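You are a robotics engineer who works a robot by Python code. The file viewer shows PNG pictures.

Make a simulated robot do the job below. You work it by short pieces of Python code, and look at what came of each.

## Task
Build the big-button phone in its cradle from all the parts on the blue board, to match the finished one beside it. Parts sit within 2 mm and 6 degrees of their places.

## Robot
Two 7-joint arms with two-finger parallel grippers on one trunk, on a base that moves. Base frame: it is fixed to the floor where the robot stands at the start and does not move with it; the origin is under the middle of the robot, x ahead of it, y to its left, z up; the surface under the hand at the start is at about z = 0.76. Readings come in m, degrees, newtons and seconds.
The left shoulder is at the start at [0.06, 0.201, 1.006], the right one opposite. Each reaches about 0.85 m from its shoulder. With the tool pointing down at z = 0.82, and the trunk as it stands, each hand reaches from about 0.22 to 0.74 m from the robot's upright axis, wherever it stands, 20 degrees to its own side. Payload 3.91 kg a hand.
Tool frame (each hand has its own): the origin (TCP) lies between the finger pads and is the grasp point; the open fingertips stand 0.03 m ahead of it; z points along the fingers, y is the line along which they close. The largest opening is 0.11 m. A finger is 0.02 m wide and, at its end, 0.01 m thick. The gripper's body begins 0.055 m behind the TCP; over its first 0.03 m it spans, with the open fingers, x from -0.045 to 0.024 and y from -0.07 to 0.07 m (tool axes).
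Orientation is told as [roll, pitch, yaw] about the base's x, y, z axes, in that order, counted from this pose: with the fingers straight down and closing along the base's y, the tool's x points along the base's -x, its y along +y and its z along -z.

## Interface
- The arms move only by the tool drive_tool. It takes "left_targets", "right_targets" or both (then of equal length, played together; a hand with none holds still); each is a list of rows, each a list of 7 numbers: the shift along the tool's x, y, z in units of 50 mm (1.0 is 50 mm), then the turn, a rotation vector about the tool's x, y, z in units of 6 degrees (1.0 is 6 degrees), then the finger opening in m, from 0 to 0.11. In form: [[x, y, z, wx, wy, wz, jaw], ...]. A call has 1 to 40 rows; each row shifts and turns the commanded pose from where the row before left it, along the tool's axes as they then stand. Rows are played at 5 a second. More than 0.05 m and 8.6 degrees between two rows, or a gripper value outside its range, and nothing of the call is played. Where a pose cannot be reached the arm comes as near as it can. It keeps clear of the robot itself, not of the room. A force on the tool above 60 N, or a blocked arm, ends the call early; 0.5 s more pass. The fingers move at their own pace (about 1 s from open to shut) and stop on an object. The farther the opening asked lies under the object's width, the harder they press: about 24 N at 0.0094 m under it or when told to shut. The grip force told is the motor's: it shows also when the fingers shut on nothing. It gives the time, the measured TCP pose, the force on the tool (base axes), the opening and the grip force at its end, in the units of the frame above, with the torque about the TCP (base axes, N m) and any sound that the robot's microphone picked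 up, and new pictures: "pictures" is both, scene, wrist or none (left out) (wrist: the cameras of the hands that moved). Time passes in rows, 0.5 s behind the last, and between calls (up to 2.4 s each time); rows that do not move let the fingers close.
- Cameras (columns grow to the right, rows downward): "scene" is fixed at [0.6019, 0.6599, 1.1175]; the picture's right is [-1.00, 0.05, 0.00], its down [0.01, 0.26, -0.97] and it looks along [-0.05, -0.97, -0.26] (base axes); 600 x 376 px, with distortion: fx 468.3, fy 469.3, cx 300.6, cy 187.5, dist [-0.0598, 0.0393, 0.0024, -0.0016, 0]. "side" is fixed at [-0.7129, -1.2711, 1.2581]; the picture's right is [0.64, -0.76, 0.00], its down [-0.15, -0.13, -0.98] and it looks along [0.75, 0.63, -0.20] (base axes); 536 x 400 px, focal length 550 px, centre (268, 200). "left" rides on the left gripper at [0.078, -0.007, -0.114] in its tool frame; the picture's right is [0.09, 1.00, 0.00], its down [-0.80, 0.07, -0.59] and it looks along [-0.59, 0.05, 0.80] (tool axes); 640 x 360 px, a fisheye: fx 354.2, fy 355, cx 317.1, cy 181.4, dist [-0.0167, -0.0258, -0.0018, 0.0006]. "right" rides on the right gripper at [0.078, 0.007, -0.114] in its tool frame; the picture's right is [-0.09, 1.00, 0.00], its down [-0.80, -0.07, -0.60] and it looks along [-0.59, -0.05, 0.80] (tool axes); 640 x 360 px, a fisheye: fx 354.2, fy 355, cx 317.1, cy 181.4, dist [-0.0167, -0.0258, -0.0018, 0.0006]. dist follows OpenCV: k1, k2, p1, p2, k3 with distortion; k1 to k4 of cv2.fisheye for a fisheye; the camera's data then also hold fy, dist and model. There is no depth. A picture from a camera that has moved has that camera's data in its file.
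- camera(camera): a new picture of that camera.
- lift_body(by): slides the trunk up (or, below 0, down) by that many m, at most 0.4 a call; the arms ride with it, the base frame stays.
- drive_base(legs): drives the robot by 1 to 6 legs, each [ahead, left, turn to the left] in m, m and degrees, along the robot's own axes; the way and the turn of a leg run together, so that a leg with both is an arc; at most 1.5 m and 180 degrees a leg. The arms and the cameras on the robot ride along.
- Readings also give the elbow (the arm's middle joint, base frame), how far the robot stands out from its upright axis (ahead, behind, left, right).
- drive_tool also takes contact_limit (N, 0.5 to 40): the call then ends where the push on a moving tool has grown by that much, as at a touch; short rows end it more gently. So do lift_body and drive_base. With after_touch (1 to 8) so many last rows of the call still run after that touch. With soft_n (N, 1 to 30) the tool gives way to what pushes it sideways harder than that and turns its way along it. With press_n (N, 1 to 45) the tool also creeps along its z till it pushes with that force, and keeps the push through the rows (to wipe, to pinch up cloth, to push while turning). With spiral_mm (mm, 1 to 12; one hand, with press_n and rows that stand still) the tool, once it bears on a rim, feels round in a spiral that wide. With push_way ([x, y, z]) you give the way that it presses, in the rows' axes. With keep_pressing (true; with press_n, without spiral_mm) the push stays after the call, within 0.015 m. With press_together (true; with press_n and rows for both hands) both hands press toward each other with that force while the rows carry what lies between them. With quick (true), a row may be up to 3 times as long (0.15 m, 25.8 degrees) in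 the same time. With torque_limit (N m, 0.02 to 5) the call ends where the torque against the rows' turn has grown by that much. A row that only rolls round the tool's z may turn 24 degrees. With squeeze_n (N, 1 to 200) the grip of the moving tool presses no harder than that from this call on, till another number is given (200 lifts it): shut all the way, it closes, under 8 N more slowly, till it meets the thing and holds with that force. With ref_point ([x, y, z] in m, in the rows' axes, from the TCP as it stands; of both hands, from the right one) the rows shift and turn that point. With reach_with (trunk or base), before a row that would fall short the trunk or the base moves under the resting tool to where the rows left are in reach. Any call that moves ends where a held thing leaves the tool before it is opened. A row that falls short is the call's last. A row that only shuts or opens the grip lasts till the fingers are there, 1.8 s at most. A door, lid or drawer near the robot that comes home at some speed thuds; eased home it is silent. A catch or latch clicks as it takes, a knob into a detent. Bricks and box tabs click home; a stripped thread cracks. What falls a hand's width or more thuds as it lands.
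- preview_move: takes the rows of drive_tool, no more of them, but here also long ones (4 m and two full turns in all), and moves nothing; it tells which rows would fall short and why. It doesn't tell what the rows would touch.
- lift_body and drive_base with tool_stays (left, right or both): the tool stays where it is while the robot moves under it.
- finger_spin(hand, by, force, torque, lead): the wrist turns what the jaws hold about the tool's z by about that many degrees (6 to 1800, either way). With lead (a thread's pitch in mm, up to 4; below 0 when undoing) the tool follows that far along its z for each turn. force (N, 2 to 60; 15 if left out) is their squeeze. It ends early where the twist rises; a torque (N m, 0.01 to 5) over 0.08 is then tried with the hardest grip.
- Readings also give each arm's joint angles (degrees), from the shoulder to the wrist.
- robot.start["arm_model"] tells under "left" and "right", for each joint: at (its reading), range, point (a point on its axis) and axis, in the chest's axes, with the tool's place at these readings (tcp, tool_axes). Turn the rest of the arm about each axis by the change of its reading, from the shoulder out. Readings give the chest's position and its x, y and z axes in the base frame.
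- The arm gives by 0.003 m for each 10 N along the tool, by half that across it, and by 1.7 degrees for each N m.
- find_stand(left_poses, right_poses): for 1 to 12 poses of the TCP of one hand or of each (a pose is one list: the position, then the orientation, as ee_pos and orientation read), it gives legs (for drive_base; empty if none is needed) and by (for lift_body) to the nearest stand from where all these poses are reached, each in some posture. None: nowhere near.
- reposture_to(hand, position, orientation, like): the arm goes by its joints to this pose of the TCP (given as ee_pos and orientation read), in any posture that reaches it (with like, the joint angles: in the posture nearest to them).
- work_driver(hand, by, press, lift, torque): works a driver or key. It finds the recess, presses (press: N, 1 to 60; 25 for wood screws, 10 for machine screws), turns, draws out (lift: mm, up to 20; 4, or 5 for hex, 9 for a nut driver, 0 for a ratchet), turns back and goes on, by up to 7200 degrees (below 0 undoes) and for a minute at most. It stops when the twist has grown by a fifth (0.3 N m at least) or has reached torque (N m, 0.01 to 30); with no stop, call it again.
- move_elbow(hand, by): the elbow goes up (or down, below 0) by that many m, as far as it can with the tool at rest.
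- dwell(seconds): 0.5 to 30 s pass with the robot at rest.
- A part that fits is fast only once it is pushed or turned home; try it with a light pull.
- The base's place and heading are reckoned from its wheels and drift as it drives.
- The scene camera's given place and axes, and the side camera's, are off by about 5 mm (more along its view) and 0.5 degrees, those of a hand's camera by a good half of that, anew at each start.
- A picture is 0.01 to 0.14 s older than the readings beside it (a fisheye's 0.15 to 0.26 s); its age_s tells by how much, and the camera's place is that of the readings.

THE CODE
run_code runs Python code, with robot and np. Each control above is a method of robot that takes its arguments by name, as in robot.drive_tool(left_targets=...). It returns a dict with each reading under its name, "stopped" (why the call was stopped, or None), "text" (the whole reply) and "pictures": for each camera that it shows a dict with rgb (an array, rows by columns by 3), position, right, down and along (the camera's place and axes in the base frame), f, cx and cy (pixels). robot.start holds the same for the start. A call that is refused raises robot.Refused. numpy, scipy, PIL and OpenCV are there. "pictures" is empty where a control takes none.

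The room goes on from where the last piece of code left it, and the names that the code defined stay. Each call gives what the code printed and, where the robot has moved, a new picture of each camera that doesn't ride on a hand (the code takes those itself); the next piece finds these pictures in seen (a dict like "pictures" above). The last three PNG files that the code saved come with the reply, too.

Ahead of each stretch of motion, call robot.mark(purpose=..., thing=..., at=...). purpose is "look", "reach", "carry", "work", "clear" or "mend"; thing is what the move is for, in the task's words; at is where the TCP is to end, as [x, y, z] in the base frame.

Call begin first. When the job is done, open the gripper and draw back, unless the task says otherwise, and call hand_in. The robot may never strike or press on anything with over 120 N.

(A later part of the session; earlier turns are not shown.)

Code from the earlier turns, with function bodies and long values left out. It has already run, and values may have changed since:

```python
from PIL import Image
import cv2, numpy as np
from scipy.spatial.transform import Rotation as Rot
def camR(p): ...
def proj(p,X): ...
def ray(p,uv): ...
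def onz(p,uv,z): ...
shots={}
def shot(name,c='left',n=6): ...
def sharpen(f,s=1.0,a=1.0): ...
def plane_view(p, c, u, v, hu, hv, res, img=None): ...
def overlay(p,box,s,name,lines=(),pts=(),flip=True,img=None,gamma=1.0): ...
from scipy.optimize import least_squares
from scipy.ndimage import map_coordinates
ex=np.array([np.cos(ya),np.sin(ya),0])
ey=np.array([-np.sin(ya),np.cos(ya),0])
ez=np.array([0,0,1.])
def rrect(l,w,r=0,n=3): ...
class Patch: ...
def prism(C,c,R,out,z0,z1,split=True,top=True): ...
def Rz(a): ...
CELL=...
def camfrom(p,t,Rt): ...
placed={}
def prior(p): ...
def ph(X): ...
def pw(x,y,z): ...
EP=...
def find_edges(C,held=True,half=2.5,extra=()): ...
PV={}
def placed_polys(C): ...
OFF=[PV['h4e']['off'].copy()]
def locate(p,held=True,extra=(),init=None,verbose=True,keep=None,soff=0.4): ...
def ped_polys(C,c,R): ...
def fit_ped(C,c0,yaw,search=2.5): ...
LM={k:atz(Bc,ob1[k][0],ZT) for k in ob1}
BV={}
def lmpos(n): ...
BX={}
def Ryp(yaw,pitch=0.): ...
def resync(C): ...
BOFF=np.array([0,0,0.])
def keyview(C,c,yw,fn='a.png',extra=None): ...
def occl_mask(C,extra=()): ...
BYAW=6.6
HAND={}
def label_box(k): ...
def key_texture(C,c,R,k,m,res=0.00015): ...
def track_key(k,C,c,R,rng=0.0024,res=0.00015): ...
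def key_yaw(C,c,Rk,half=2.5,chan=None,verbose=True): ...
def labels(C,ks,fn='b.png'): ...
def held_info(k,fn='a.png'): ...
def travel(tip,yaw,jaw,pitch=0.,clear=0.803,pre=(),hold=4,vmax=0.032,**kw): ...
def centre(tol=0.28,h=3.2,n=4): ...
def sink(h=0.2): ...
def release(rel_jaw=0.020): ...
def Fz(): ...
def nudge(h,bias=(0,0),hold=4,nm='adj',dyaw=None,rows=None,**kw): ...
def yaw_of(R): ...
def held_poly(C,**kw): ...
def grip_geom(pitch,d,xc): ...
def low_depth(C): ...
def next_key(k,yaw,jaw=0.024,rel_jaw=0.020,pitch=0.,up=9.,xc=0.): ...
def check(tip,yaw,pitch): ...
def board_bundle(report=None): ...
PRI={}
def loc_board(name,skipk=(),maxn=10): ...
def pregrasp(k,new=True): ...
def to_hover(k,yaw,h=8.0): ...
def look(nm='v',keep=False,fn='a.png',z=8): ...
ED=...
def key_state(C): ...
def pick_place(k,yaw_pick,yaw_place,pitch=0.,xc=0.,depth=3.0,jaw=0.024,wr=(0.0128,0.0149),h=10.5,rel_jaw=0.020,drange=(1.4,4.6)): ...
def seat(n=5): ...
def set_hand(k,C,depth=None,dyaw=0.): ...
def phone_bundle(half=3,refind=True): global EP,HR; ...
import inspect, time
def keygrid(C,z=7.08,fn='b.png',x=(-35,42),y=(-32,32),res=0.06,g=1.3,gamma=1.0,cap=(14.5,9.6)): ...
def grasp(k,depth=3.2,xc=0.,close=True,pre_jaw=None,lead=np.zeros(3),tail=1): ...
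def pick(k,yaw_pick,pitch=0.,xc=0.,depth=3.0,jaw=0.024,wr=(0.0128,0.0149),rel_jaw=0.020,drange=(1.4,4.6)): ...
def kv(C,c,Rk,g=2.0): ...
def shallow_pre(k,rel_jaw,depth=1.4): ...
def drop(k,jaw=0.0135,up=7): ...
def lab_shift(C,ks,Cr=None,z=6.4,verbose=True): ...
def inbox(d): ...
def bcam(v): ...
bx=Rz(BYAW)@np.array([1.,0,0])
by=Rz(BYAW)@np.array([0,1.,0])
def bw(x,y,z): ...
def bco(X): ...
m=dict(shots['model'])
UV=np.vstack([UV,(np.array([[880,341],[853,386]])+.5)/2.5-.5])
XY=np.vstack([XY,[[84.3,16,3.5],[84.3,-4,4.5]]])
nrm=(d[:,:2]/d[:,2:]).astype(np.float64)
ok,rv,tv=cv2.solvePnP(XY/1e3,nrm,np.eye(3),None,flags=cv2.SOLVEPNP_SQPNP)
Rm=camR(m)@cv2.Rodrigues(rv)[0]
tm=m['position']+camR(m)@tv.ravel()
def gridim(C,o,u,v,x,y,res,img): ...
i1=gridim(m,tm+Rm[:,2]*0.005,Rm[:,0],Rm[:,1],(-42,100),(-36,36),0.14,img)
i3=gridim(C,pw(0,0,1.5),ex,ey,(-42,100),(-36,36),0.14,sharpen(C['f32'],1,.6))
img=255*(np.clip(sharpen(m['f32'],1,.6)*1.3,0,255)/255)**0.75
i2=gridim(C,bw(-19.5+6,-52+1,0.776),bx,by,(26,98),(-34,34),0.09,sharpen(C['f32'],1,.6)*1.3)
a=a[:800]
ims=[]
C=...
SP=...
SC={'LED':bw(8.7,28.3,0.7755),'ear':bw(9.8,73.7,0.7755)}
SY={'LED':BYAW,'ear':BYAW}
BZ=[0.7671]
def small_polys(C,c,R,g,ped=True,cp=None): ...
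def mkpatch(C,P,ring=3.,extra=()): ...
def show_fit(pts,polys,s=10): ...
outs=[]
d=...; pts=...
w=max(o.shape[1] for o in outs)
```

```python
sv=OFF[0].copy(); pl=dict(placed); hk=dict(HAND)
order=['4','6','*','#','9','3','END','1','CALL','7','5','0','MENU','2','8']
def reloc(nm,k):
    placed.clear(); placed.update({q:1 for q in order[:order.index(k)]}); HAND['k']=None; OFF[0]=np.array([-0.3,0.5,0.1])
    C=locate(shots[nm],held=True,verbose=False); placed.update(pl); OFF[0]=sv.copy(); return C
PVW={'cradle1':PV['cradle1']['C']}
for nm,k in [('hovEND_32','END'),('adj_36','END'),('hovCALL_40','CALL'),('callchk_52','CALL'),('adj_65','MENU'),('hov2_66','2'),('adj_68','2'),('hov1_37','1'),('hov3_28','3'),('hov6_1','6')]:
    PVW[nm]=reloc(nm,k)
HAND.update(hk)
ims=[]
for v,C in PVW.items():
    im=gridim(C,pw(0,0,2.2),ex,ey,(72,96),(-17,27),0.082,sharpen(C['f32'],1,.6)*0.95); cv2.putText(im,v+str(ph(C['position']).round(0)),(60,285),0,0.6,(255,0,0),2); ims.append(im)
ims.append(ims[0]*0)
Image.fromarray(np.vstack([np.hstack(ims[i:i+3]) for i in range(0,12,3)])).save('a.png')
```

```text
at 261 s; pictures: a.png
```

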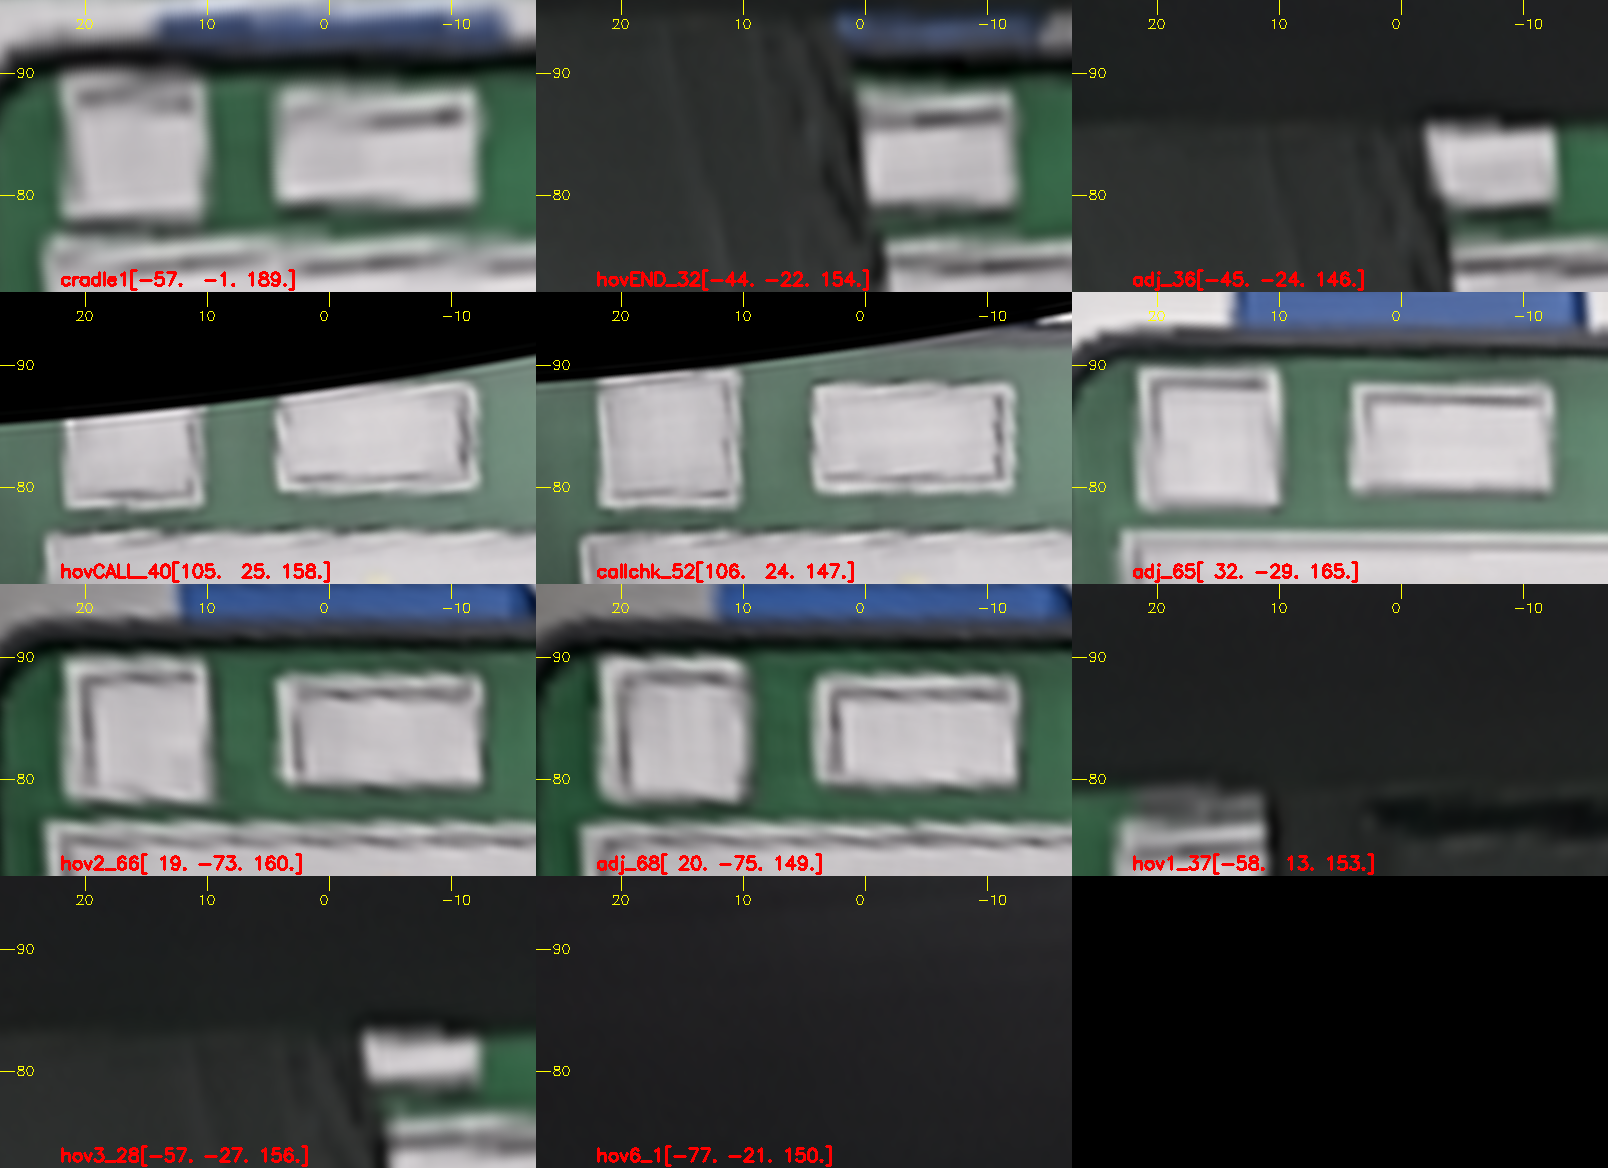

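```python
EP.update(tlL=21.7,tlR=10.2,tlN=78.3,tlF=89.8,teL=4.1,teR=-12.3,teN=79.7,teF=88.5,tpz=2.2)
NEW=[('tlL',1,(80,88),'tpz',1,1,None),('tlR',1,(80,88),'tpz',-1,1,None),('tlN',0,(12,20),'tpz',-1,1,None),('tlF',0,(12,20),'tpz',1,1,None),
     ('teL',1,(81,87),'tpz',1,1,None),('teR',1,(81,87),'tpz',-1,1,None),('teN',0,(-10,2),'tpz',-1,1,None),('teF',0,(-10,2),'tpz',1,1,None)]
ED0=list(ED); ED[:]=NEW+[e for e in ED0 if e[0] in('tL','tR','tN','tF')]; HAND['k']=None
obs={v:find_edges(C,True,2.0) for v,C in PVW.items()}; ED[:]=ED0
for v,E in obs.items():
    C=PVW[v]; o={}
    for e,T,U,N in E:
        P=ph_=np.array([ph(q) for q in onz(C,U,pw(0,0,2.25)[2])]); o[e[0]]=round(float(P[:,e[1]].mean()),2)
    print(v,ph(C['position']).round(0),o)
```

```text
cradle1 [-57.  -1. 189.] {'tlL': 21.67, 'tlR': 10.12, 'tlN': 78.38, 'tlF': 90.11, 'teL': 4.51, 'teR': -12.14, 'teN': 79.37, 'teF': 88.97, 'tL': 23.28, 'tR': -23.12, 'tN': 35.76, 'tF': 76.5}
hovEND_32 [-44. -22. 154.] {'teR': -12.22, 'teN': 79.36, 'teF': 88.77, 'tF': 76.49}
adj_36 [-45. -24. 146.] {'teN': 79.22, 'tL': 23.39, 'tR': -23.21, 'tF': 76.48}
hovCALL_40 [105.  25. 158.] {'tlL': 21.81, 'tlR': 10.3, 'tlN': 78.23, 'teL': 4.32, 'teR': -12.27, 'teN': 79.57, 'tL': 23.31, 'tR': -23.3, 'tN': 35.78, 'tF': 76.3}
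callchk_52 [106.  24. 147.] {'tlL': 21.8, 'tlR': 10.26, 'tlN': 78.33, 'teL': 4.32, 'teR': -12.24, 'teN': 79.57, 'teF': 88.45, 'tL': 23.3, 'tR': -23.28, 'tN': 35.89, 'tF': 76.27}
adj_65 [ 32. -29. 165.] {'tlL': 21.7, 'tlR': 9.91, 'tlN': 78.52, 'tlF': 90.0, 'teL': 4.15, 'teR': -12.31, 'teN': 79.94, 'teF': 88.52, 'tL': 23.26, 'tR': -23.15, 'tF': 76.41}
hov2_66 [ 19. -73. 160.] {'tlL': 21.78, 'tlR': 9.9, 'tlN': 78.27, 'tlF': 90.13, 'teL': 4.2, 'teR': -12.41, 'teN': 79.61, 'teF': 88.63, 'tL': 23.26, 'tR': -23.37, 'tN': 35.77, 'tF': 76.49}
adj_68 [ 20. -75. 149.] {'tlL': 21.8, 'tlR': 9.77, 'tlN': 78.34, 'tlF': 90.1, 'teL': 4.3, 'teR': -12.46, 'teN': 79.57, 'teF': 88.61, 'tL': 23.28, 'tR': -23.43, 'tN': 35.82, 'tF': 76.44}
hov1_37 [-58.  13. 153.] {'tL': 23.3, 'tR': -23.31, 'tN': 35.97}
hov3_28 [-57. -27. 156.] {'tR': -23.26, 'tF': 76.48}
hov6_1 [-77. -21. 150.] {}
at 261 s; pictures: none, as the robot has not moved
```

```python
EP.update(tlL=21.8,tlR=10.2,tlN=78.3,tlF=89.9,teL=4.3,teR=-12.3,teN=79.6,teF=88.6,tpz=2.25); ED[:]=ED0+NEW
# generic objects: rects = (name of dims, centre, sign(+1 bright inside), corner margin)
DM=dict(LCDl=38.,LCDw=44.,SCl=30.,SCw=40.,SCx=2.3,CVl=129.6,CVw=60.,CVx=28.2,WNl=36.5,WNw=42.7,WNx=56.05,HLl=10.6,HLw=15.5,LNl=39.3,LNw=45.3)
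def rects(o,D):
    if o=='LCD': return [((0,0),D['LCDl'],D['LCDw'],1,2.)]
    if o=='cover': return [((D['CVx'],0),D['CVl'],D['CVw'],1,10.),((D['WNx'],0),D['WNl'],D['WNw'],-1,3.)]+[((12.5*i,17.5*j),D['HLl'],D['HLw'],-1,2.2) for i in range(-2,3) for j in(-1,0,1)]
    if o=='lens': return [((0,0),D['LNl'],D['LNw'],-1,3.)]
def seg_pts(o,D,ri,ax,sg,ts):
    c,l,w,br,mg=rects(o,D)[ri]; P=np.zeros((len(ts),3)); P[:,ax]=c[ax]+sg*(l,w)[ax]/2; P[:,1-ax]=c[1-ax]+ts; return P
def obj_edges(C,o,c,R,half=2.5,extra=(),thr=14,D=None,img=None,nomask=False,only=None):
    D=DM if D is None else D
    m=cv2.dilate(occl_mask(C,extra),np.ones((7,7),np.uint8)); g=(C['f32'][...,0] if o!='lens' else C['f32'][...,2]) if img is None else img; s=np.arange(-half,half+.01,.125); out=[]; W=lambda P:c+P@R.T*1e-3
    for ri,(cc,l,w,br,mg) in enumerate(rects(o,D)):
        if only is not None and ri not in only: continue
        for ax in(0,1):
            h=(w,l)[ax]/2-mg; ts=np.linspace(-h,h,int(2*h/1.2)+1)
            for sg in(1,-1):
                P=seg_pts(o,D,ri,ax,sg,ts); uv=proj(C,W(P)); Q=P.copy(); Q[:,1-ax]+=1; tg=proj(C,W(Q))-uv; tg/=np.linalg.norm(tg,axis=1)[:,None]
                Q=P.copy(); Q[:,ax]+=sg; ou=proj(C,W(Q))-uv; nr=np.c_[-tg[:,1],tg[:,0]]; nr*=np.sign((nr*ou).sum(1))[:,None]
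                T,U,N=[],[],[]
                for t,a,n_ in zip(ts,uv,nr):
                    if not(6<a[0]<633 and 5<a[1]<354) or m[int(a[1]),int(a[0])]: continue
                    q=a+s[:,None]*n_; v=map_coordinates(g,[q[:,1],q[:,0]],order=1); v=np.convolve(np.pad(v,4,'edge'),np.ones(9)/9,'valid'); d=-np.gradient(v)*8*br; i=d.argmax()
                    if d[i]<thr or i<3 or i>len(s)-4: continue
                    w_=np.maximum(d-0.5*d[i],0)*(np.abs(s-s[i])<1.3); T.append(t);U.append(a+n_*(w_@s)/w_.sum());N.append(n_)
                if len(T)>=4: out.append((ri,ax,sg,br,np.array(T),np.array(U),np.array(N)))
    return out
def obj_res(C,o,c,R,E,D=None,bias=0.,raw=False):
    D=DM if D is None else D
    if not E: return np.zeros(0)
    rc=rects(o,D); Ps=[]
    for ri,ax,sg,br,T,U,N in E:
        cc,l,w,_,_=rc[ri]; P=np.zeros((len(T),3)); P[:,ax]=cc[ax]+sg*(l,w)[ax]/2; P[:,1-ax]=cc[1-ax]+T; Ps.append(P)
    n=np.concatenate([np.full(len(e[4]),len(e[4])) for e in E]); br=np.concatenate([np.full(len(e[4]),e[3]) for e in E])
    r=((np.vstack([e[5] for e in E])-proj(C,c+np.vstack(Ps)@R.T*1e-3))*np.vstack([e[6] for e in E])).sum(1)-bias*br
    return r if raw else r/np.sqrt(0.3**2+n*0.15**2)
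def obj_wire(C,o,c,R,col=(255,255,0)):
    out=[]
    for cc,l,w,br,mg in rects(o,DM):
        q=rrect(l,w,7.5 if mg>9 else 0,5)+cc; q=np.vstack([q,q[:1]]); q=np.vstack([np.linspace(a,b,8) for a,b in zip(q[:-1],q[1:])]); out.append((proj(C,c+np.c_[q,np.zeros(len(q))]@R.T*1e-3),col))
    return out
OB={'LCD':[bw(-45.5,50.6,0.776),BYAW],'cover':[bw(-26.3,-51.5,0.778),BYAW],'lens':[bw(60.5,52,0.775),BYAW]}
ims=[]
for v in['pre0','pre7','preCALL']:
    C=bcam(v); ims.append(overlay(C,(0,0,320,230),3.4,None,sum([obj_wire(C,o,OB[o][0],Rz(OB[o][1])) for o in OB],[]))[:, :] if v!='pre7' else overlay(C,(320,0,640,230),3.4,None,sum([obj_wire(C,o,OB[o][0],Rz(OB[o][1])) for o in OB],[])))
Image.fromarray(np.vstack(ims[:2])).save('a.png'); Image.fromarray(ims[2]).save('b.png')
```

```text
at 261 s; pictures: a.png, b.png
```

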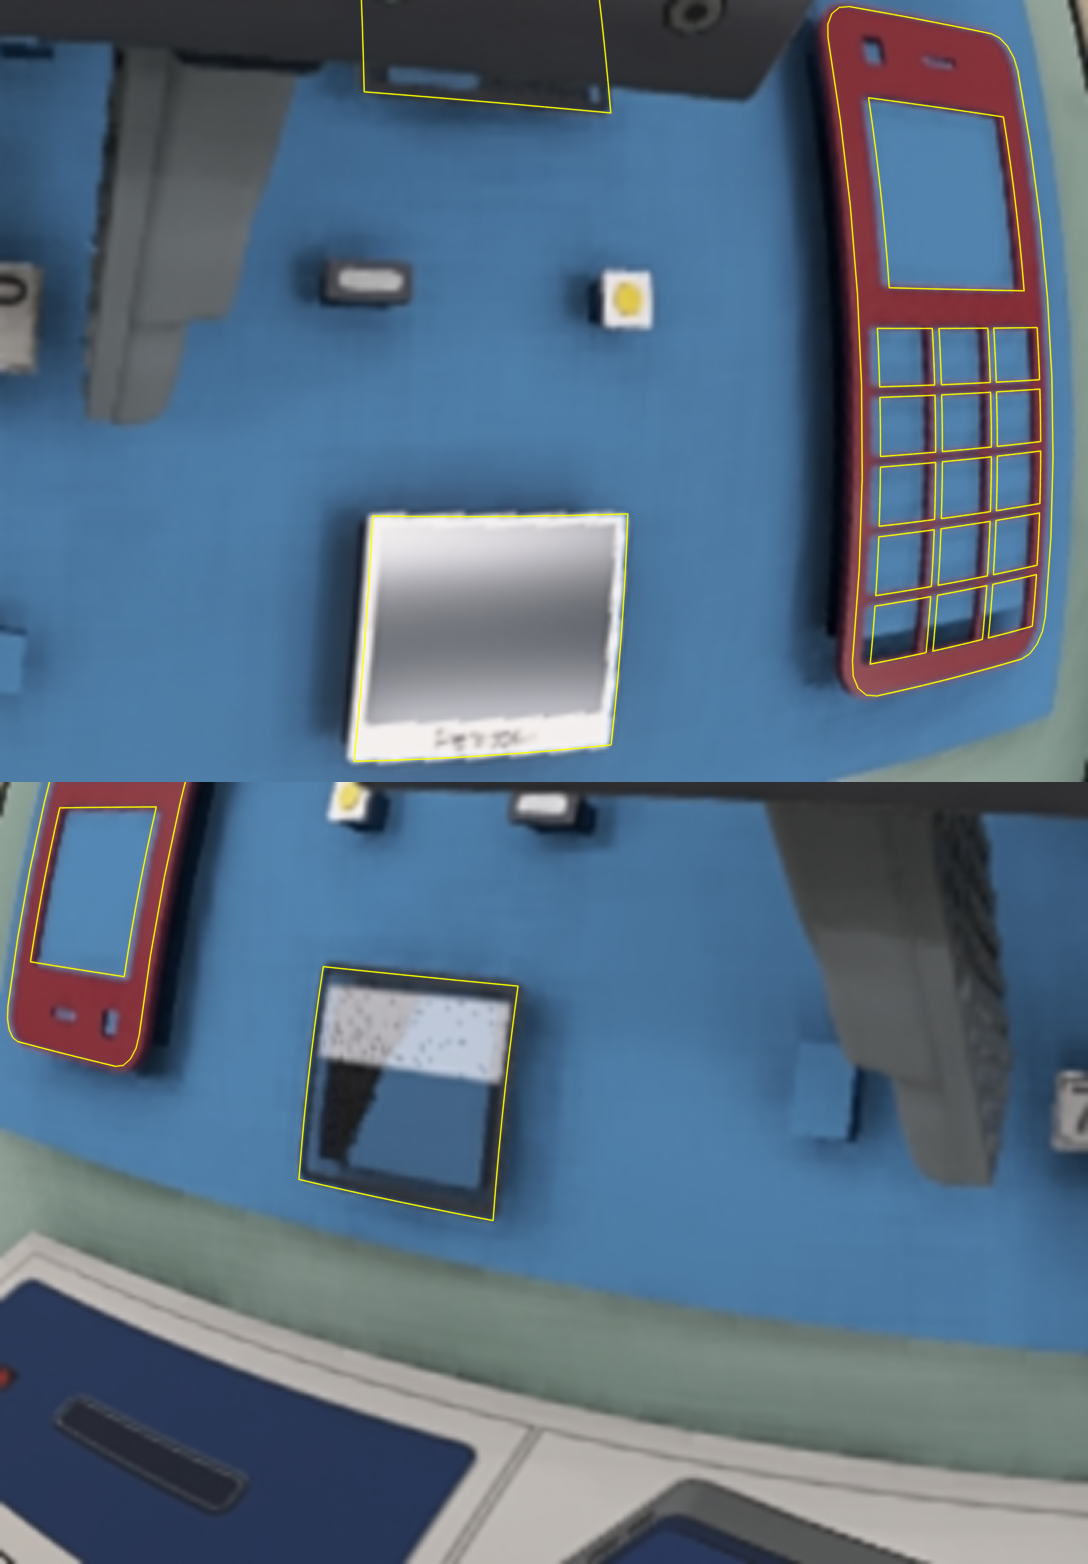

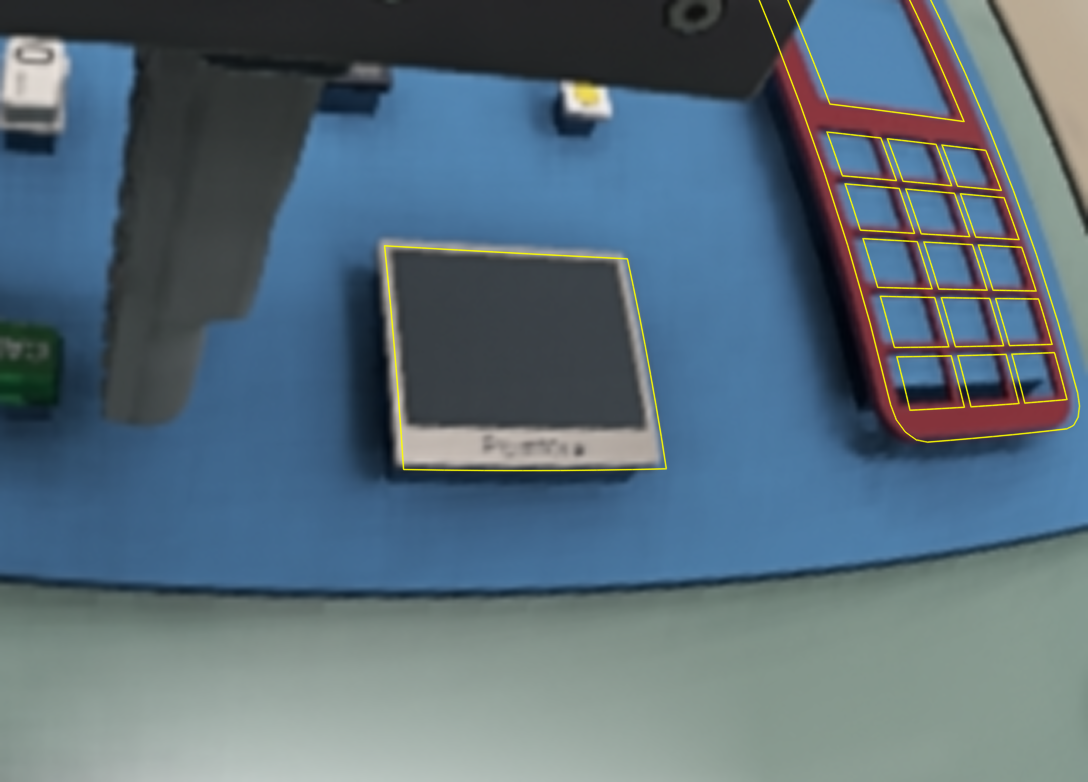

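```python
tip=SC['LED']+ez*0.008-BOFF*0.7
print(check(tip,BYAW+90,0.)[:600])
print(robot.find_stand(left_poses=[list(SC['LED']+ez*0.03)+[0,0,BYAW+90],list(SC['ear']+ez*0.03)+[0,0,BYAW+90],list(OB['LCD'][0]+ez*0.03)+[0,0,BYAW+90],list(OB['lens'][0]+ez*0.03)+[0,0,BYAW+90],list(pw(84,16,32))+[0,0,BYAW+90]])['text'])
for o,p in [('LCD',OB['LCD'][0]),('lens',OB['lens'][0]),('cover',OB['cover'][0]+bx*0.028)]:
    for yw in(BYAW,BYAW+90): print(o,yw,p.round(3),check(p,yw,0.)[:300].replace('\n',' '))
```

```text
every row is in reach
legs: [[0.075, -0.075, 0.0]]
by: 0.1
LCD 6.6 [ 0.569 -0.375  0.776] every row is in reach
LCD 96.6 [ 0.569 -0.375  0.776] every row is in reach
lens 6.6 [ 0.674 -0.361  0.775] every row is in reach
lens 96.6 [ 0.674 -0.361  0.775] every row is in reach
cover 6.6 [ 0.628 -0.471  0.778] every row is in reach
cover 96.6 [ 0.628 -0.471  0.778] every row is in reach
at 261 s; pictures: scene, side
```

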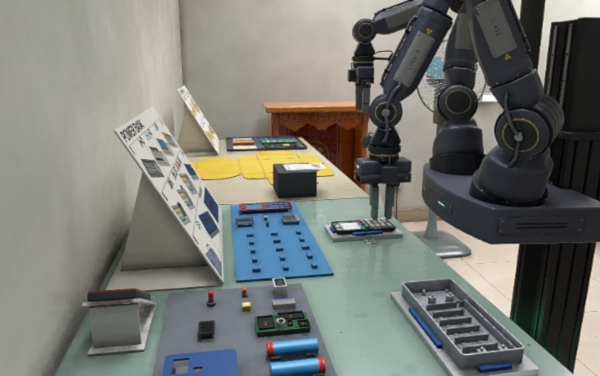

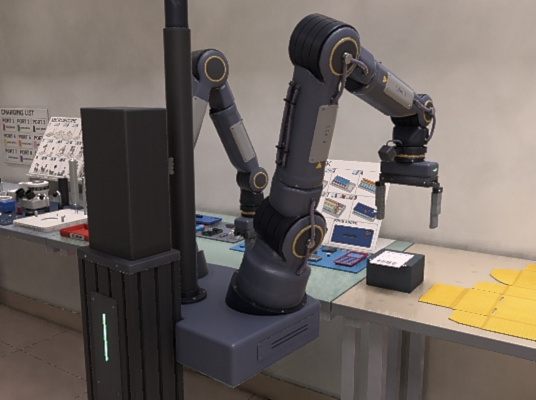

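```python
robot.mark(purpose='reach',thing='LED',at=list(SC['LED']+ez*0.029))
travel(SC['LED']+ez*0.008-BOFF*0.7,BYAW+90,0.020,pitch=0.,hold=4,clear=0.804)
p=shot('preLED',n=12); t,R=prior(p); C=camfrom(p,t+BOFF,R)
overlay(C,(0,0,640,260),2.55,'a.png',sum([obj_wire(C,o,OB[o][0],Rz(OB[o][1])) for o in OB],[]),pts=[(proj(C,[SC['LED'],SC['ear']]),(255,0,0))],img=C['f32']*1.2);
```

```text
t 264.1 stop None pos [0.6238, -0.3892, 0.8128] ori [0.0, 0.2, 96.3] F [-0.8, -0.4, -0.1] w 0.0201 g 0.1 q [-27.3, 65.8, -26.3, 64.0, 5.5, 58.0, 108.2]
    ["left joints allow a turn about the tool's z of: [310.0, -80.0]"]
    err mm [-1.7  0.8 -0.1] deg [-0.2  -0.02 -0.3 ]
at 264 s; pictures: scene, side, a.png
```

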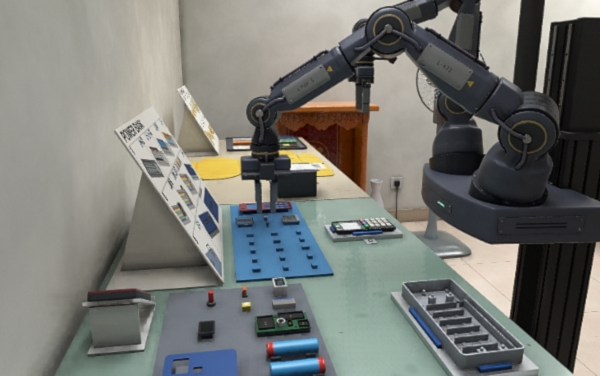

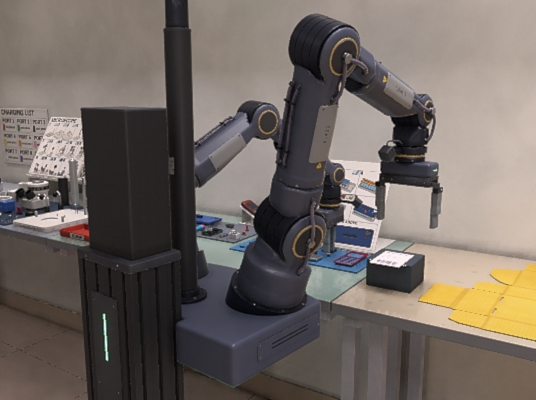

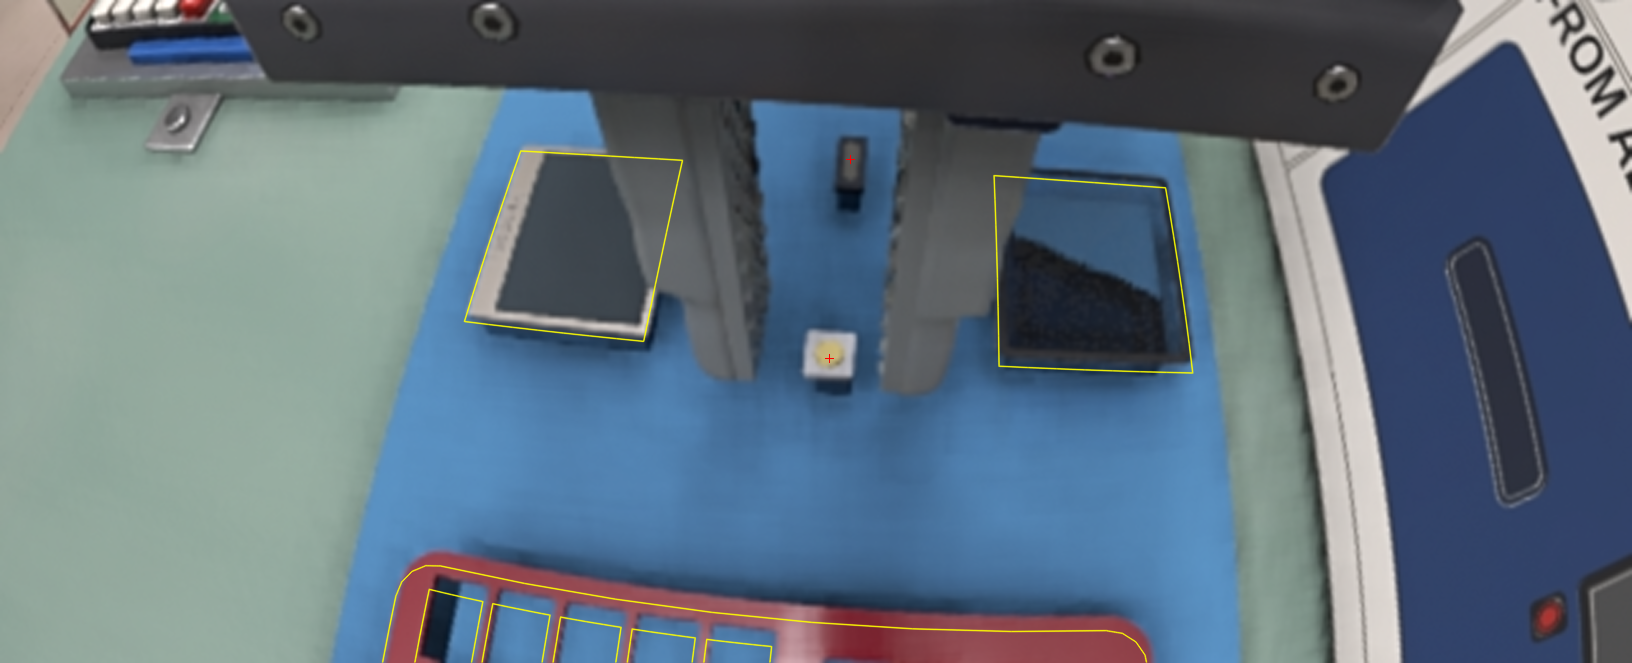

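```python
from scipy.ndimage import map_coordinates
V2={}   # view -> camera offset (6)
def cam2(v,d):
    if v not in PRI: PRI[v]=prior(shots[v])
    return camfrom(shots[v],PRI[v][0]+d[:3]*1e-3,Rot.from_rotvec(d[3:],degrees=True).as_matrix()@PRI[v][1])
def fit_small(C,k,c0,yaw0,ped=True,search=1.5,fixyaw=False,cp=None,extra=()):
    g=SP[k]; x=np.zeros(3); PP=lambda x:small_polys(C,c0+np.r_[x[:2],0]*1e-3,Rz(yaw0+x[2]),g,ped,cp)
    if search:
        pt=mkpatch(C,PP(x),3+search*2.2,extra); gr=np.arange(-search,search+.01,0.75)
        x[:2]=min((np.sqrt(1+(pt.resid(PP([a,b,0]))/10)**2).mean(),a,b) for a in gr for b in gr)[1:]
    pt=mkpatch(C,PP(x),3,extra)
    s=least_squares(lambda y:np.r_[pt.resid(PP(y-10)),(y[2]-10)*(1e3 if fixyaw else 0)],x+10,diff_step=[.006,.006,.03],loss='soft_l1',f_scale=10,max_nfev=25); x=s.x-10
    return c0+np.r_[x[:2],0]*1e-3,yaw0+x[2],float(np.sqrt(np.mean(s.fun**2))),pt,PP(x)
def visible(C,P,extra=()):
    allp=np.vstack(P)
    if allp.min(0)[0]<8 or allp.min(0)[1]<6 or allp.max(0)[0]>631 or allp.max(0)[1]>350: return False
    m=occl_mask(C,extra); mm=np.zeros_like(m); cv2.fillConvexPoly(mm,cv2.convexHull(allp.round().astype(np.int32)),1); return (mm&m).sum()<0.08*mm.sum()
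O2={}; here={'LED','ear','LCD','cover','lens'}
def observe(v,half=2.5,search=1.5,objs=None,small=True):
    C=cam2(v,V2[v]); o=O2.setdefault(v,{}); objs=here if objs is None else objs
    for k in('LCD','cover','lens'):
        if k in objs: o[k]=obj_edges(C,k,OB[k][0],Rz(OB[k][1]),half,thr=9 if k!='LCD' else 14)
    for k in('LED','ear'):
        if small and k in objs and visible(C,small_polys(C,SC[k],Rz(SY[k]),SP[k])):
            a=fit_small(C,k,SC[k],SY[k],search=search); o[k]=proj(C,a[0])[0]; o[k+'_yaw']=a[1]
DK=['LCDl','LCDw','CVl','CVw','CVx','WNl','WNw','WNx','HLl','HLw','LNl','LNw']
def bundle2(report=None,fixD=False,verbose=True):
    vs=list(V2); ob=list(OB); sm=list(SC); n1=4*len(ob); n2=n1+3*len(sm); n3=n2+len(DK)+1
    def un(x):
        return {k:(OB[k][0]+x[4*i:4*i+3]*1e-3,OB[k][1]+x[4*i+3]) for i,k in enumerate(ob)},{k:SC[k]+x[n1+3*i:n1+3*i+3]*1e-3 for i,k in enumerate(sm)},dict(DM,**{k:DM[k]+x[n2+i] for i,k in enumerate(DK)}),x[n3-1],x[n3:].reshape(-1,6)
    def fv(x,i):
        O,S,D,b,d=un(x); v=vs[i]; C=cam2(v,d[i]); o=O2[v]; out=[]
        for k in ob:
            if k in o: out.append(obj_res(C,k,O[k][0],Rz(O[k][1]),o[k],D,b))
        for k in sm:
            if k in o: out.append((proj(C,S[k])[0]-o[k])/0.2)
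        if BV.get(v): out.append(((proj(C,[LM[n] for n in BV[v]])-np.array(list(BV[v].values())))/0.3).ravel())
        out+=[(d[i,:3]-(BOFF*1e3 if v!='board1' else 0))/0.6,d[i,3:]/0.1]; return np.concatenate(out)
    x=np.r_[np.zeros(n3),np.concatenate([V2[v] for v in vs])]; x[n3-1]=EB[0]; N=len(x); Js={}
    pr=np.full(N,1e-4); pr[n2:n3-1]=1e4 if fixD else 1/0.7**2; pr[n3-1]=1/0.1**2
    for it in range(4):
        H=np.diag(pr); gq=pr*x*(np.arange(N)<n3)
        for i in range(len(vs)):
            r=fv(x,i); idx=np.r_[np.arange(n3),n3+6*i+np.arange(6)]
            if it==0: Js[i]=np.stack([(fv(x+np.eye(N)[k]*1e-3,i)-r)/1e-3 for k in idx],1)
            J=Js[i]; w=(1+(r/1.0)**2)**-0.5 if it else np.ones(len(r)); H[np.ix_(idx,idx)]+=J.T@(J*w[:,None]); gq[idx]+=J.T@(w*r)
        x=x-np.linalg.solve(H,gq)
    O,S,D,b,d=un(x); cov=np.linalg.inv(H); sd=np.sqrt(np.diag(cov))
    for k in ob: OB[k]=list(O[k])
    SC.update(S); DM.update(D); EB[0]=b
    for i,v in enumerate(vs): V2[v]=d[i].copy()
    if verbose:
        for i,k in enumerate(ob): print(' ',k,bco(OB[k][0]).round(2),round(OB[k][1],2),sd[4*i:4*i+4].round(2))
        for i,k in enumerate(sm): print(' ',k,bco(SC[k]).round(2),sd[n1+3*i:n1+3*i+3].round(2),[round(O2[v][k+'_yaw'],1) for v in vs if k in O2[v]])
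        print(' ',{k:round(float(DM[k]),2) for k in DK},'bias %.2f'%b)
    for v in (vs if verbose else [report] if report else []):
        i=vs.index(v); C=cam2(v,d[i]); o=O2[v]
        print('  ',v,d[i].round(2),'sd',sd[n3+6*i:n3+6*i+3].round(2),{k:(len(o[k]),round(float(np.sqrt(np.mean(obj_res(C,k,OB[k][0],Rz(OB[k][1]),o[k],None,b,True)**2))),2)) for k in ob if o.get(k)},{k:(proj(C,SC[k])[0]-o[k]).round(1).tolist() for k in sm if k in o})
    if report:
        i=vs.index(report); bundle2.rel={k:np.sqrt(cov[n3+6*i+2,n3+6*i+2]+cov[j,j]-2*cov[n3+6*i+2,j]) for k,j in [(k,4*a+2) for a,k in enumerate(ob)]+[(k,n1+3*a+2) for a,k in enumerate(sm)]}
        return cam2(report,V2[report])
EB=[0.]
for v in['board1','pre0','cl0','preCALL','clCALL','pre7','cl7','pre9','cl9','pre5','preEND']: V2[v]=BX[v].copy()
V2['preLED']=np.r_[BOFF*1e3,0,0,0]
OB['cover'][0]=bw(-26.3,-49.7,0.7795); OB['LCD'][0]=bw(-45.3,51.5,0.7768); OB['lens'][0]=bw(60.5,53.3,0.776); SC['ear'][2]=0.7765; SP['LED'].update(t=1.7,pl=7.4,pw=7.4,l=9.1,w=9.1); SP['ear'].update(l=6.4,w=14.)
t0=time.time()
for it,half in enumerate((4,2.5,2.0)):
    for v in V2: observe(v,half,small=it!=1)
    C=bundle2('preLED',verbose=it==2)
print(time.time()-t0,bundle2.rel)
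overlay(C,(0,0,640,260),2.55,'a.png',sum([obj_wire(C,o,OB[o][0],Rz(OB[o][1])) for o in OB],[]),pts=[(proj(C,[SC['LED'],SC['ear']]),(255,0,0))],img=C['f32']*1.2);
C0=cam2('pre0',V2['pre0']); overlay(C0,(0,0,320,230),4,'b.png',sum([obj_wire(C0,o,OB[o][0],Rz(OB[o][1])) for o in OB],[]),pts=[(proj(C0,[SC['LED'],SC['ear']]),(255,0,0))],img=C0['f32']*1.2);
```

```text
preLED [-0.11 -0.94  0.86 -0.13  0.13 -0.02] sd [0.12 0.13 0.15] {'LCD': (3, 0.19), 'cover': (12, 0.97), 'lens': (3, 0.64)} {'LED': [0.2, -0.1], 'ear': [0.1, 0.0]}
   preLED [-0.21 -0.72  0.87 -0.12  0.1  -0.  ] sd [0.11 0.13 0.15] {'LCD': (3, 0.2), 'cover': (14, 0.93), 'lens': (3, 0.56)} {'LED': [0.2, -0.1], 'ear': [0.1, -0.0]}
  LCD [-45.12  51.8  776.77] 6.46 [0.06 0.07 0.12 0.1 ]
  cover [-25.69 -48.2  779.19] 6.32 [0.09 0.1  0.14 0.04]
  lens [ 60.17  53.43 775.78] 6.6 [0.07 0.09 0.14 0.12]
  LED [  8.63  29.24 776.45] [0.09 0.1  0.17] [np.float64(7.2), np.float64(7.7), np.float64(7.0), np.float64(7.3)]
  ear [  9.68  74.54 776.54] [0.07 0.08 0.15] [np.float64(6.8), np.float64(6.2), np.float64(5.7), np.float64(6.6), np.float64(7.2), np.float64(7.3), np.float64(6.8)]
  {'LCDl': 37.99, 'LCDw': 43.89, 'CVl': 129.55, 'CVw': 60.17, 'CVx': 27.99, 'WNl': 36.35, 'WNw': 42.01, 'WNx': 55.92, 'HLl': 10.39, 'HLw': 15.25, 'LNl': 40.43, 'LNw': 47.32} bias 0.28
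   board1 [ 0.25 -0.48  0.43  0.26  0.06 -0.03] sd [0.2  0.21 0.21] {'LCD': (4, 0.36), 'cover': (60, 0.41), 'lens': (3, 0.61)} {}
   pre0 [ 0.3  -0.74  0.24  0.04  0.16 -0.03] sd [0.08 0.08 0.1 ] {'LCD': (4, 0.21), 'cover': (67, 0.43), 'lens': (1, 0.35)} {'LED': [0.1, 0.1], 'ear': [0.3, 0.0]}
   cl0 [-0.92  0.34  2.23  0.12  0.13 -0.01] sd [0.06 0.07 0.09] {'LCD': (3, 0.26), 'cover': (61, 0.45), 'lens': (1, 0.38)} {'LED': [0.1, 0.1], 'ear': [0.2, -0.0]}
   preCALL [ 0.49 -1.41  0.58  0.03 -0.05 -0.02] sd [0.08 0.09 0.1 ] {'LCD': (4, 0.16), 'cover': (65, 0.29)} {}
   clCALL [ 1.74 -0.28  1.39 -0.1  -0.04  0.12] sd [0.08 0.09 0.1 ] {'LCD': (4, 0.17), 'cover': (62, 0.29)} {}
   pre7 [-0.4  -2.64  0.35  0.1  -0.07  0.06] sd [0.09 0.11 0.16] {'cover': (60, 0.35), 'lens': (4, 0.26)} {}
   cl7 [ 0.01 -1.91  0.65  0.05 -0.09  0.09] sd [0.09 0.11 0.15] {'cover': (60, 0.34), 'lens': (4, 0.23)} {}
   pre9 [-0.63 -0.36  0.83  0.01  0.02  0.12] sd [0.11 0.1  0.23] {'LCD': (3, 0.16), 'lens': (3, 0.31)} {'ear': [0.0, -0.0]}
   cl9 [-0.41 -0.12  0.23  0.   -0.    0.03] sd [0.11 0.1  0.23] {'LCD': (3, 0.17), 'lens': (3, 0.27)} {'ear': [0.0, -0.3]}
   pre5 [ 1.1  -1.21  1.   -0.01  0.01  0.01] sd [0.09 0.11 0.14] {'LCD': (4, 0.15), 'lens': (3, 0.29)} {'LED': [-0.2, 0.0], 'ear': [-0.0, 0.0]}
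   preEND [ 0.22 -0.67  1.16  0.01  0.06 -0.04] sd [0.1  0.11 0.14] {'lens': (4, 0.7)} {'ear': [-0.1, 0.2]}
   preLED [-0.19 -0.62  0.88 -0.18  0.12  0.02] sd [0.11 0.13 0.15] {'LCD': (3, 0.2), 'cover': (14, 0.83), 'lens': (3, 0.43)} {'LED': [0.2, -0.1], 'ear': [0.1, -0.1]}
10.925630807876587 {'LCD': np.float64(0.13911038558706826), 'cover': np.float64(0.15226141761253298), 'lens': np.float64(0.13320124269071737), 'LED': np.float64(0.17552475713032503), 'ear': np.float64(0.1554156873051818)}
at 264 s; pictures: a.png, b.png
```

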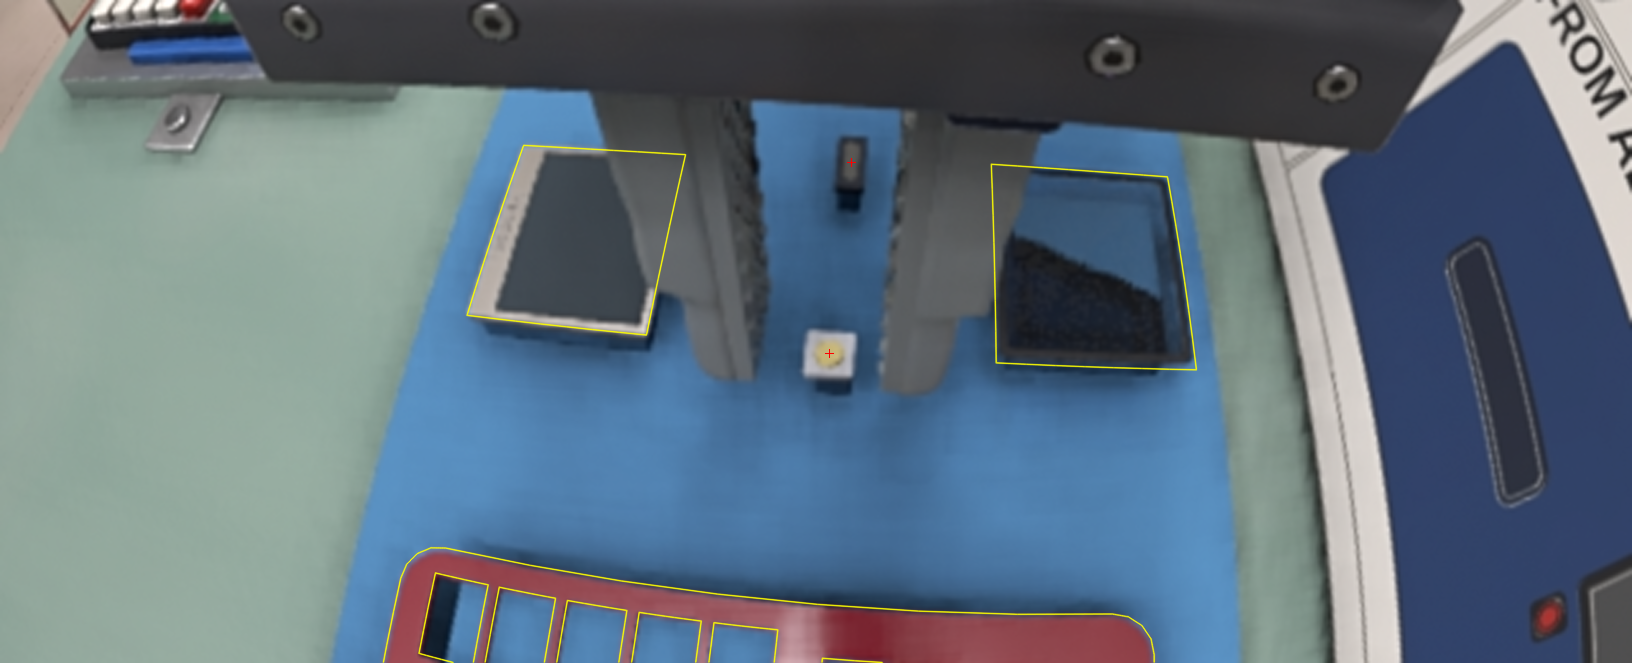

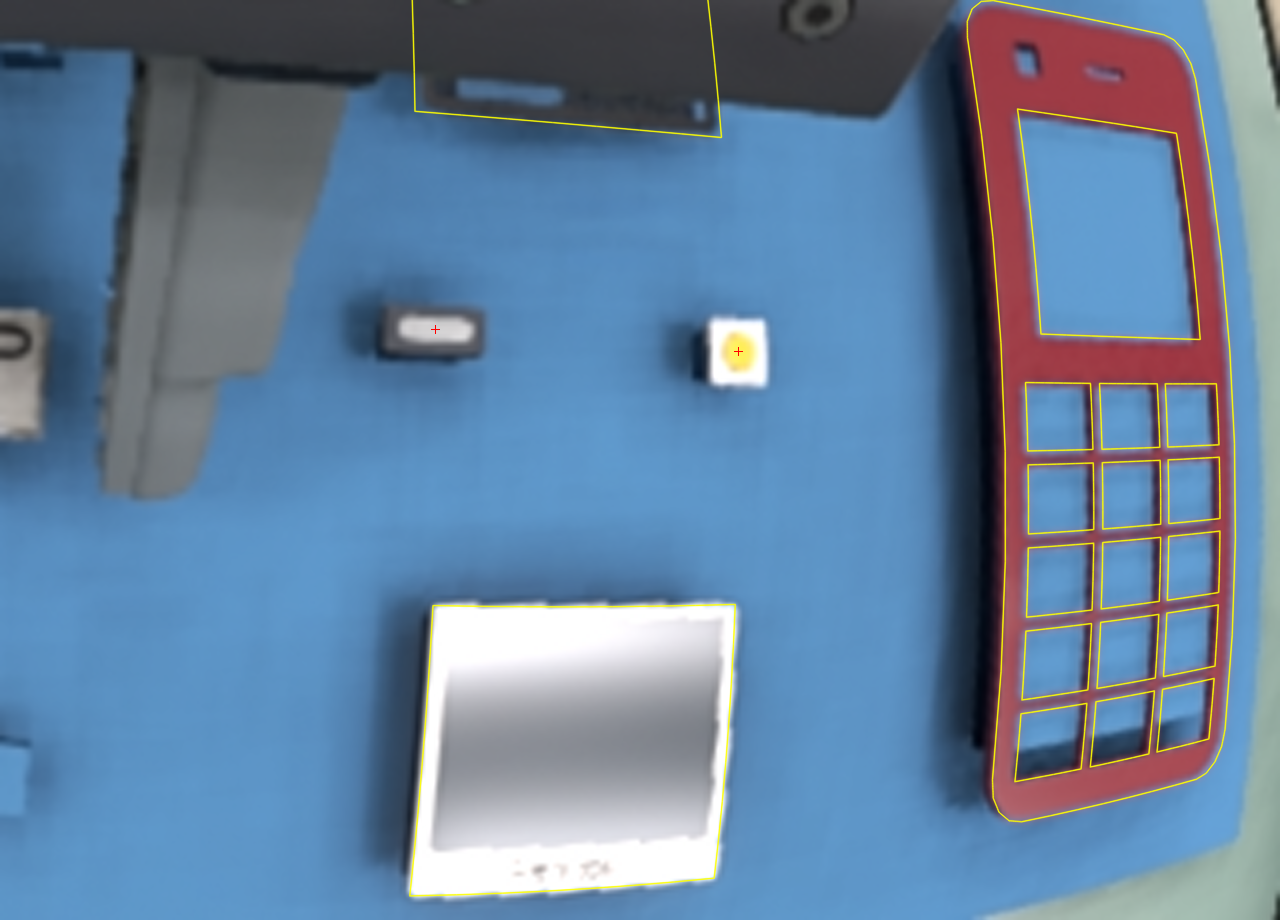

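```python
outs=[]
def refit_small(k,vs,keys=('l','w','t','pl','pw','il','iw','ih'),apply=False):
    Cs=[cam2(v,V2[v]) for v in vs]; g=SP[k]; nk=4+len(keys)
    def un(x): return SC[k]+x[:3]*1e-3,Rz(SY[k]+x[3]),dict(g,**{n:g[n]+x[4+i] for i,n in enumerate(keys)}),x[nk:].reshape(-1,3)
    x=np.zeros(nk+3*len(vs))
    for it in range(2):
        c,R,gg,d=un(x); pts=[mkpatch(C,small_polys(C,c+dd*1e-3,R,gg)) for C,dd in zip(Cs,d)]
        def f(x):
            c,R,gg,d=un(x); return np.concatenate([pt.resid(small_polys(C,c+dd*[1e-3,1e-3,0],R,gg))/10/2 for C,pt,dd in zip(Cs,pts,d)]+[d.ravel()/0.1])
        s=least_squares(lambda y:f(y-10),x+10,diff_step=.006,loss='soft_l1',max_nfev=12); x=s.x-10
    c,R,gg,d=un(x); print(k,bco(c).round(2),SY[k]+x[3],{n:round(float(v),2) for n,v in gg.items()},d[:,:2].round(2).tolist(),np.sqrt(np.diag(np.linalg.pinv(s.jac.T@s.jac)))[:nk].round(2))
    outs.append(show_fit(pts,[small_polys(C,c+dd*[1e-3,1e-3,0],R,gg) for C,dd in zip(Cs,d)],10)); return c,SY[k]+x[3],gg
rl=refit_small('LED',['preLED','pre0','cl0','pre5']); re_=refit_small('ear',['preLED','pre0','pre9','pre5'])
w=max(o.shape[1] for o in outs); Image.fromarray(np.vstack([np.pad(o,((0,4),(0,w-o.shape[1]),(0,0))) for o in outs])[:,:1650]).save('a.png')
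```

```text
LED [  8.94  28.21 774.62] 6.524239438216856 {'l': 9.37, 'w': 9.4, 't': 1.0, 'pl': 6.35, 'pw': 10.36, 'il': 5.96, 'iw': 5.89, 'ih': 0.01} [[-0.49, 1.91], [0.0, 0.03], [0.03, -0.03], [0.07, -0.63]] [0.07 0.09 0.1  0.18 0.03 0.05 0.16 0.11 0.16 0.07 0.1  0.05]
ear [  9.69  74.6  776.73] 6.432625717069863 {'l': 6.14, 'w': 13.71, 't': 1.96, 'pl': 4.72, 'pw': 12.0, 'il': 3.13, 'iw': 10.25, 'ih': 0.35} [[0.07, -0.14], [-0.1, -0.07], [0.12, 0.08], [-0.08, 0.12]] [0.08 0.09 0.12 0.17 0.06 0.1  0.3  0.08 0.11 0.03 0.05 0.12]
at 264 s; pictures: a.png
```

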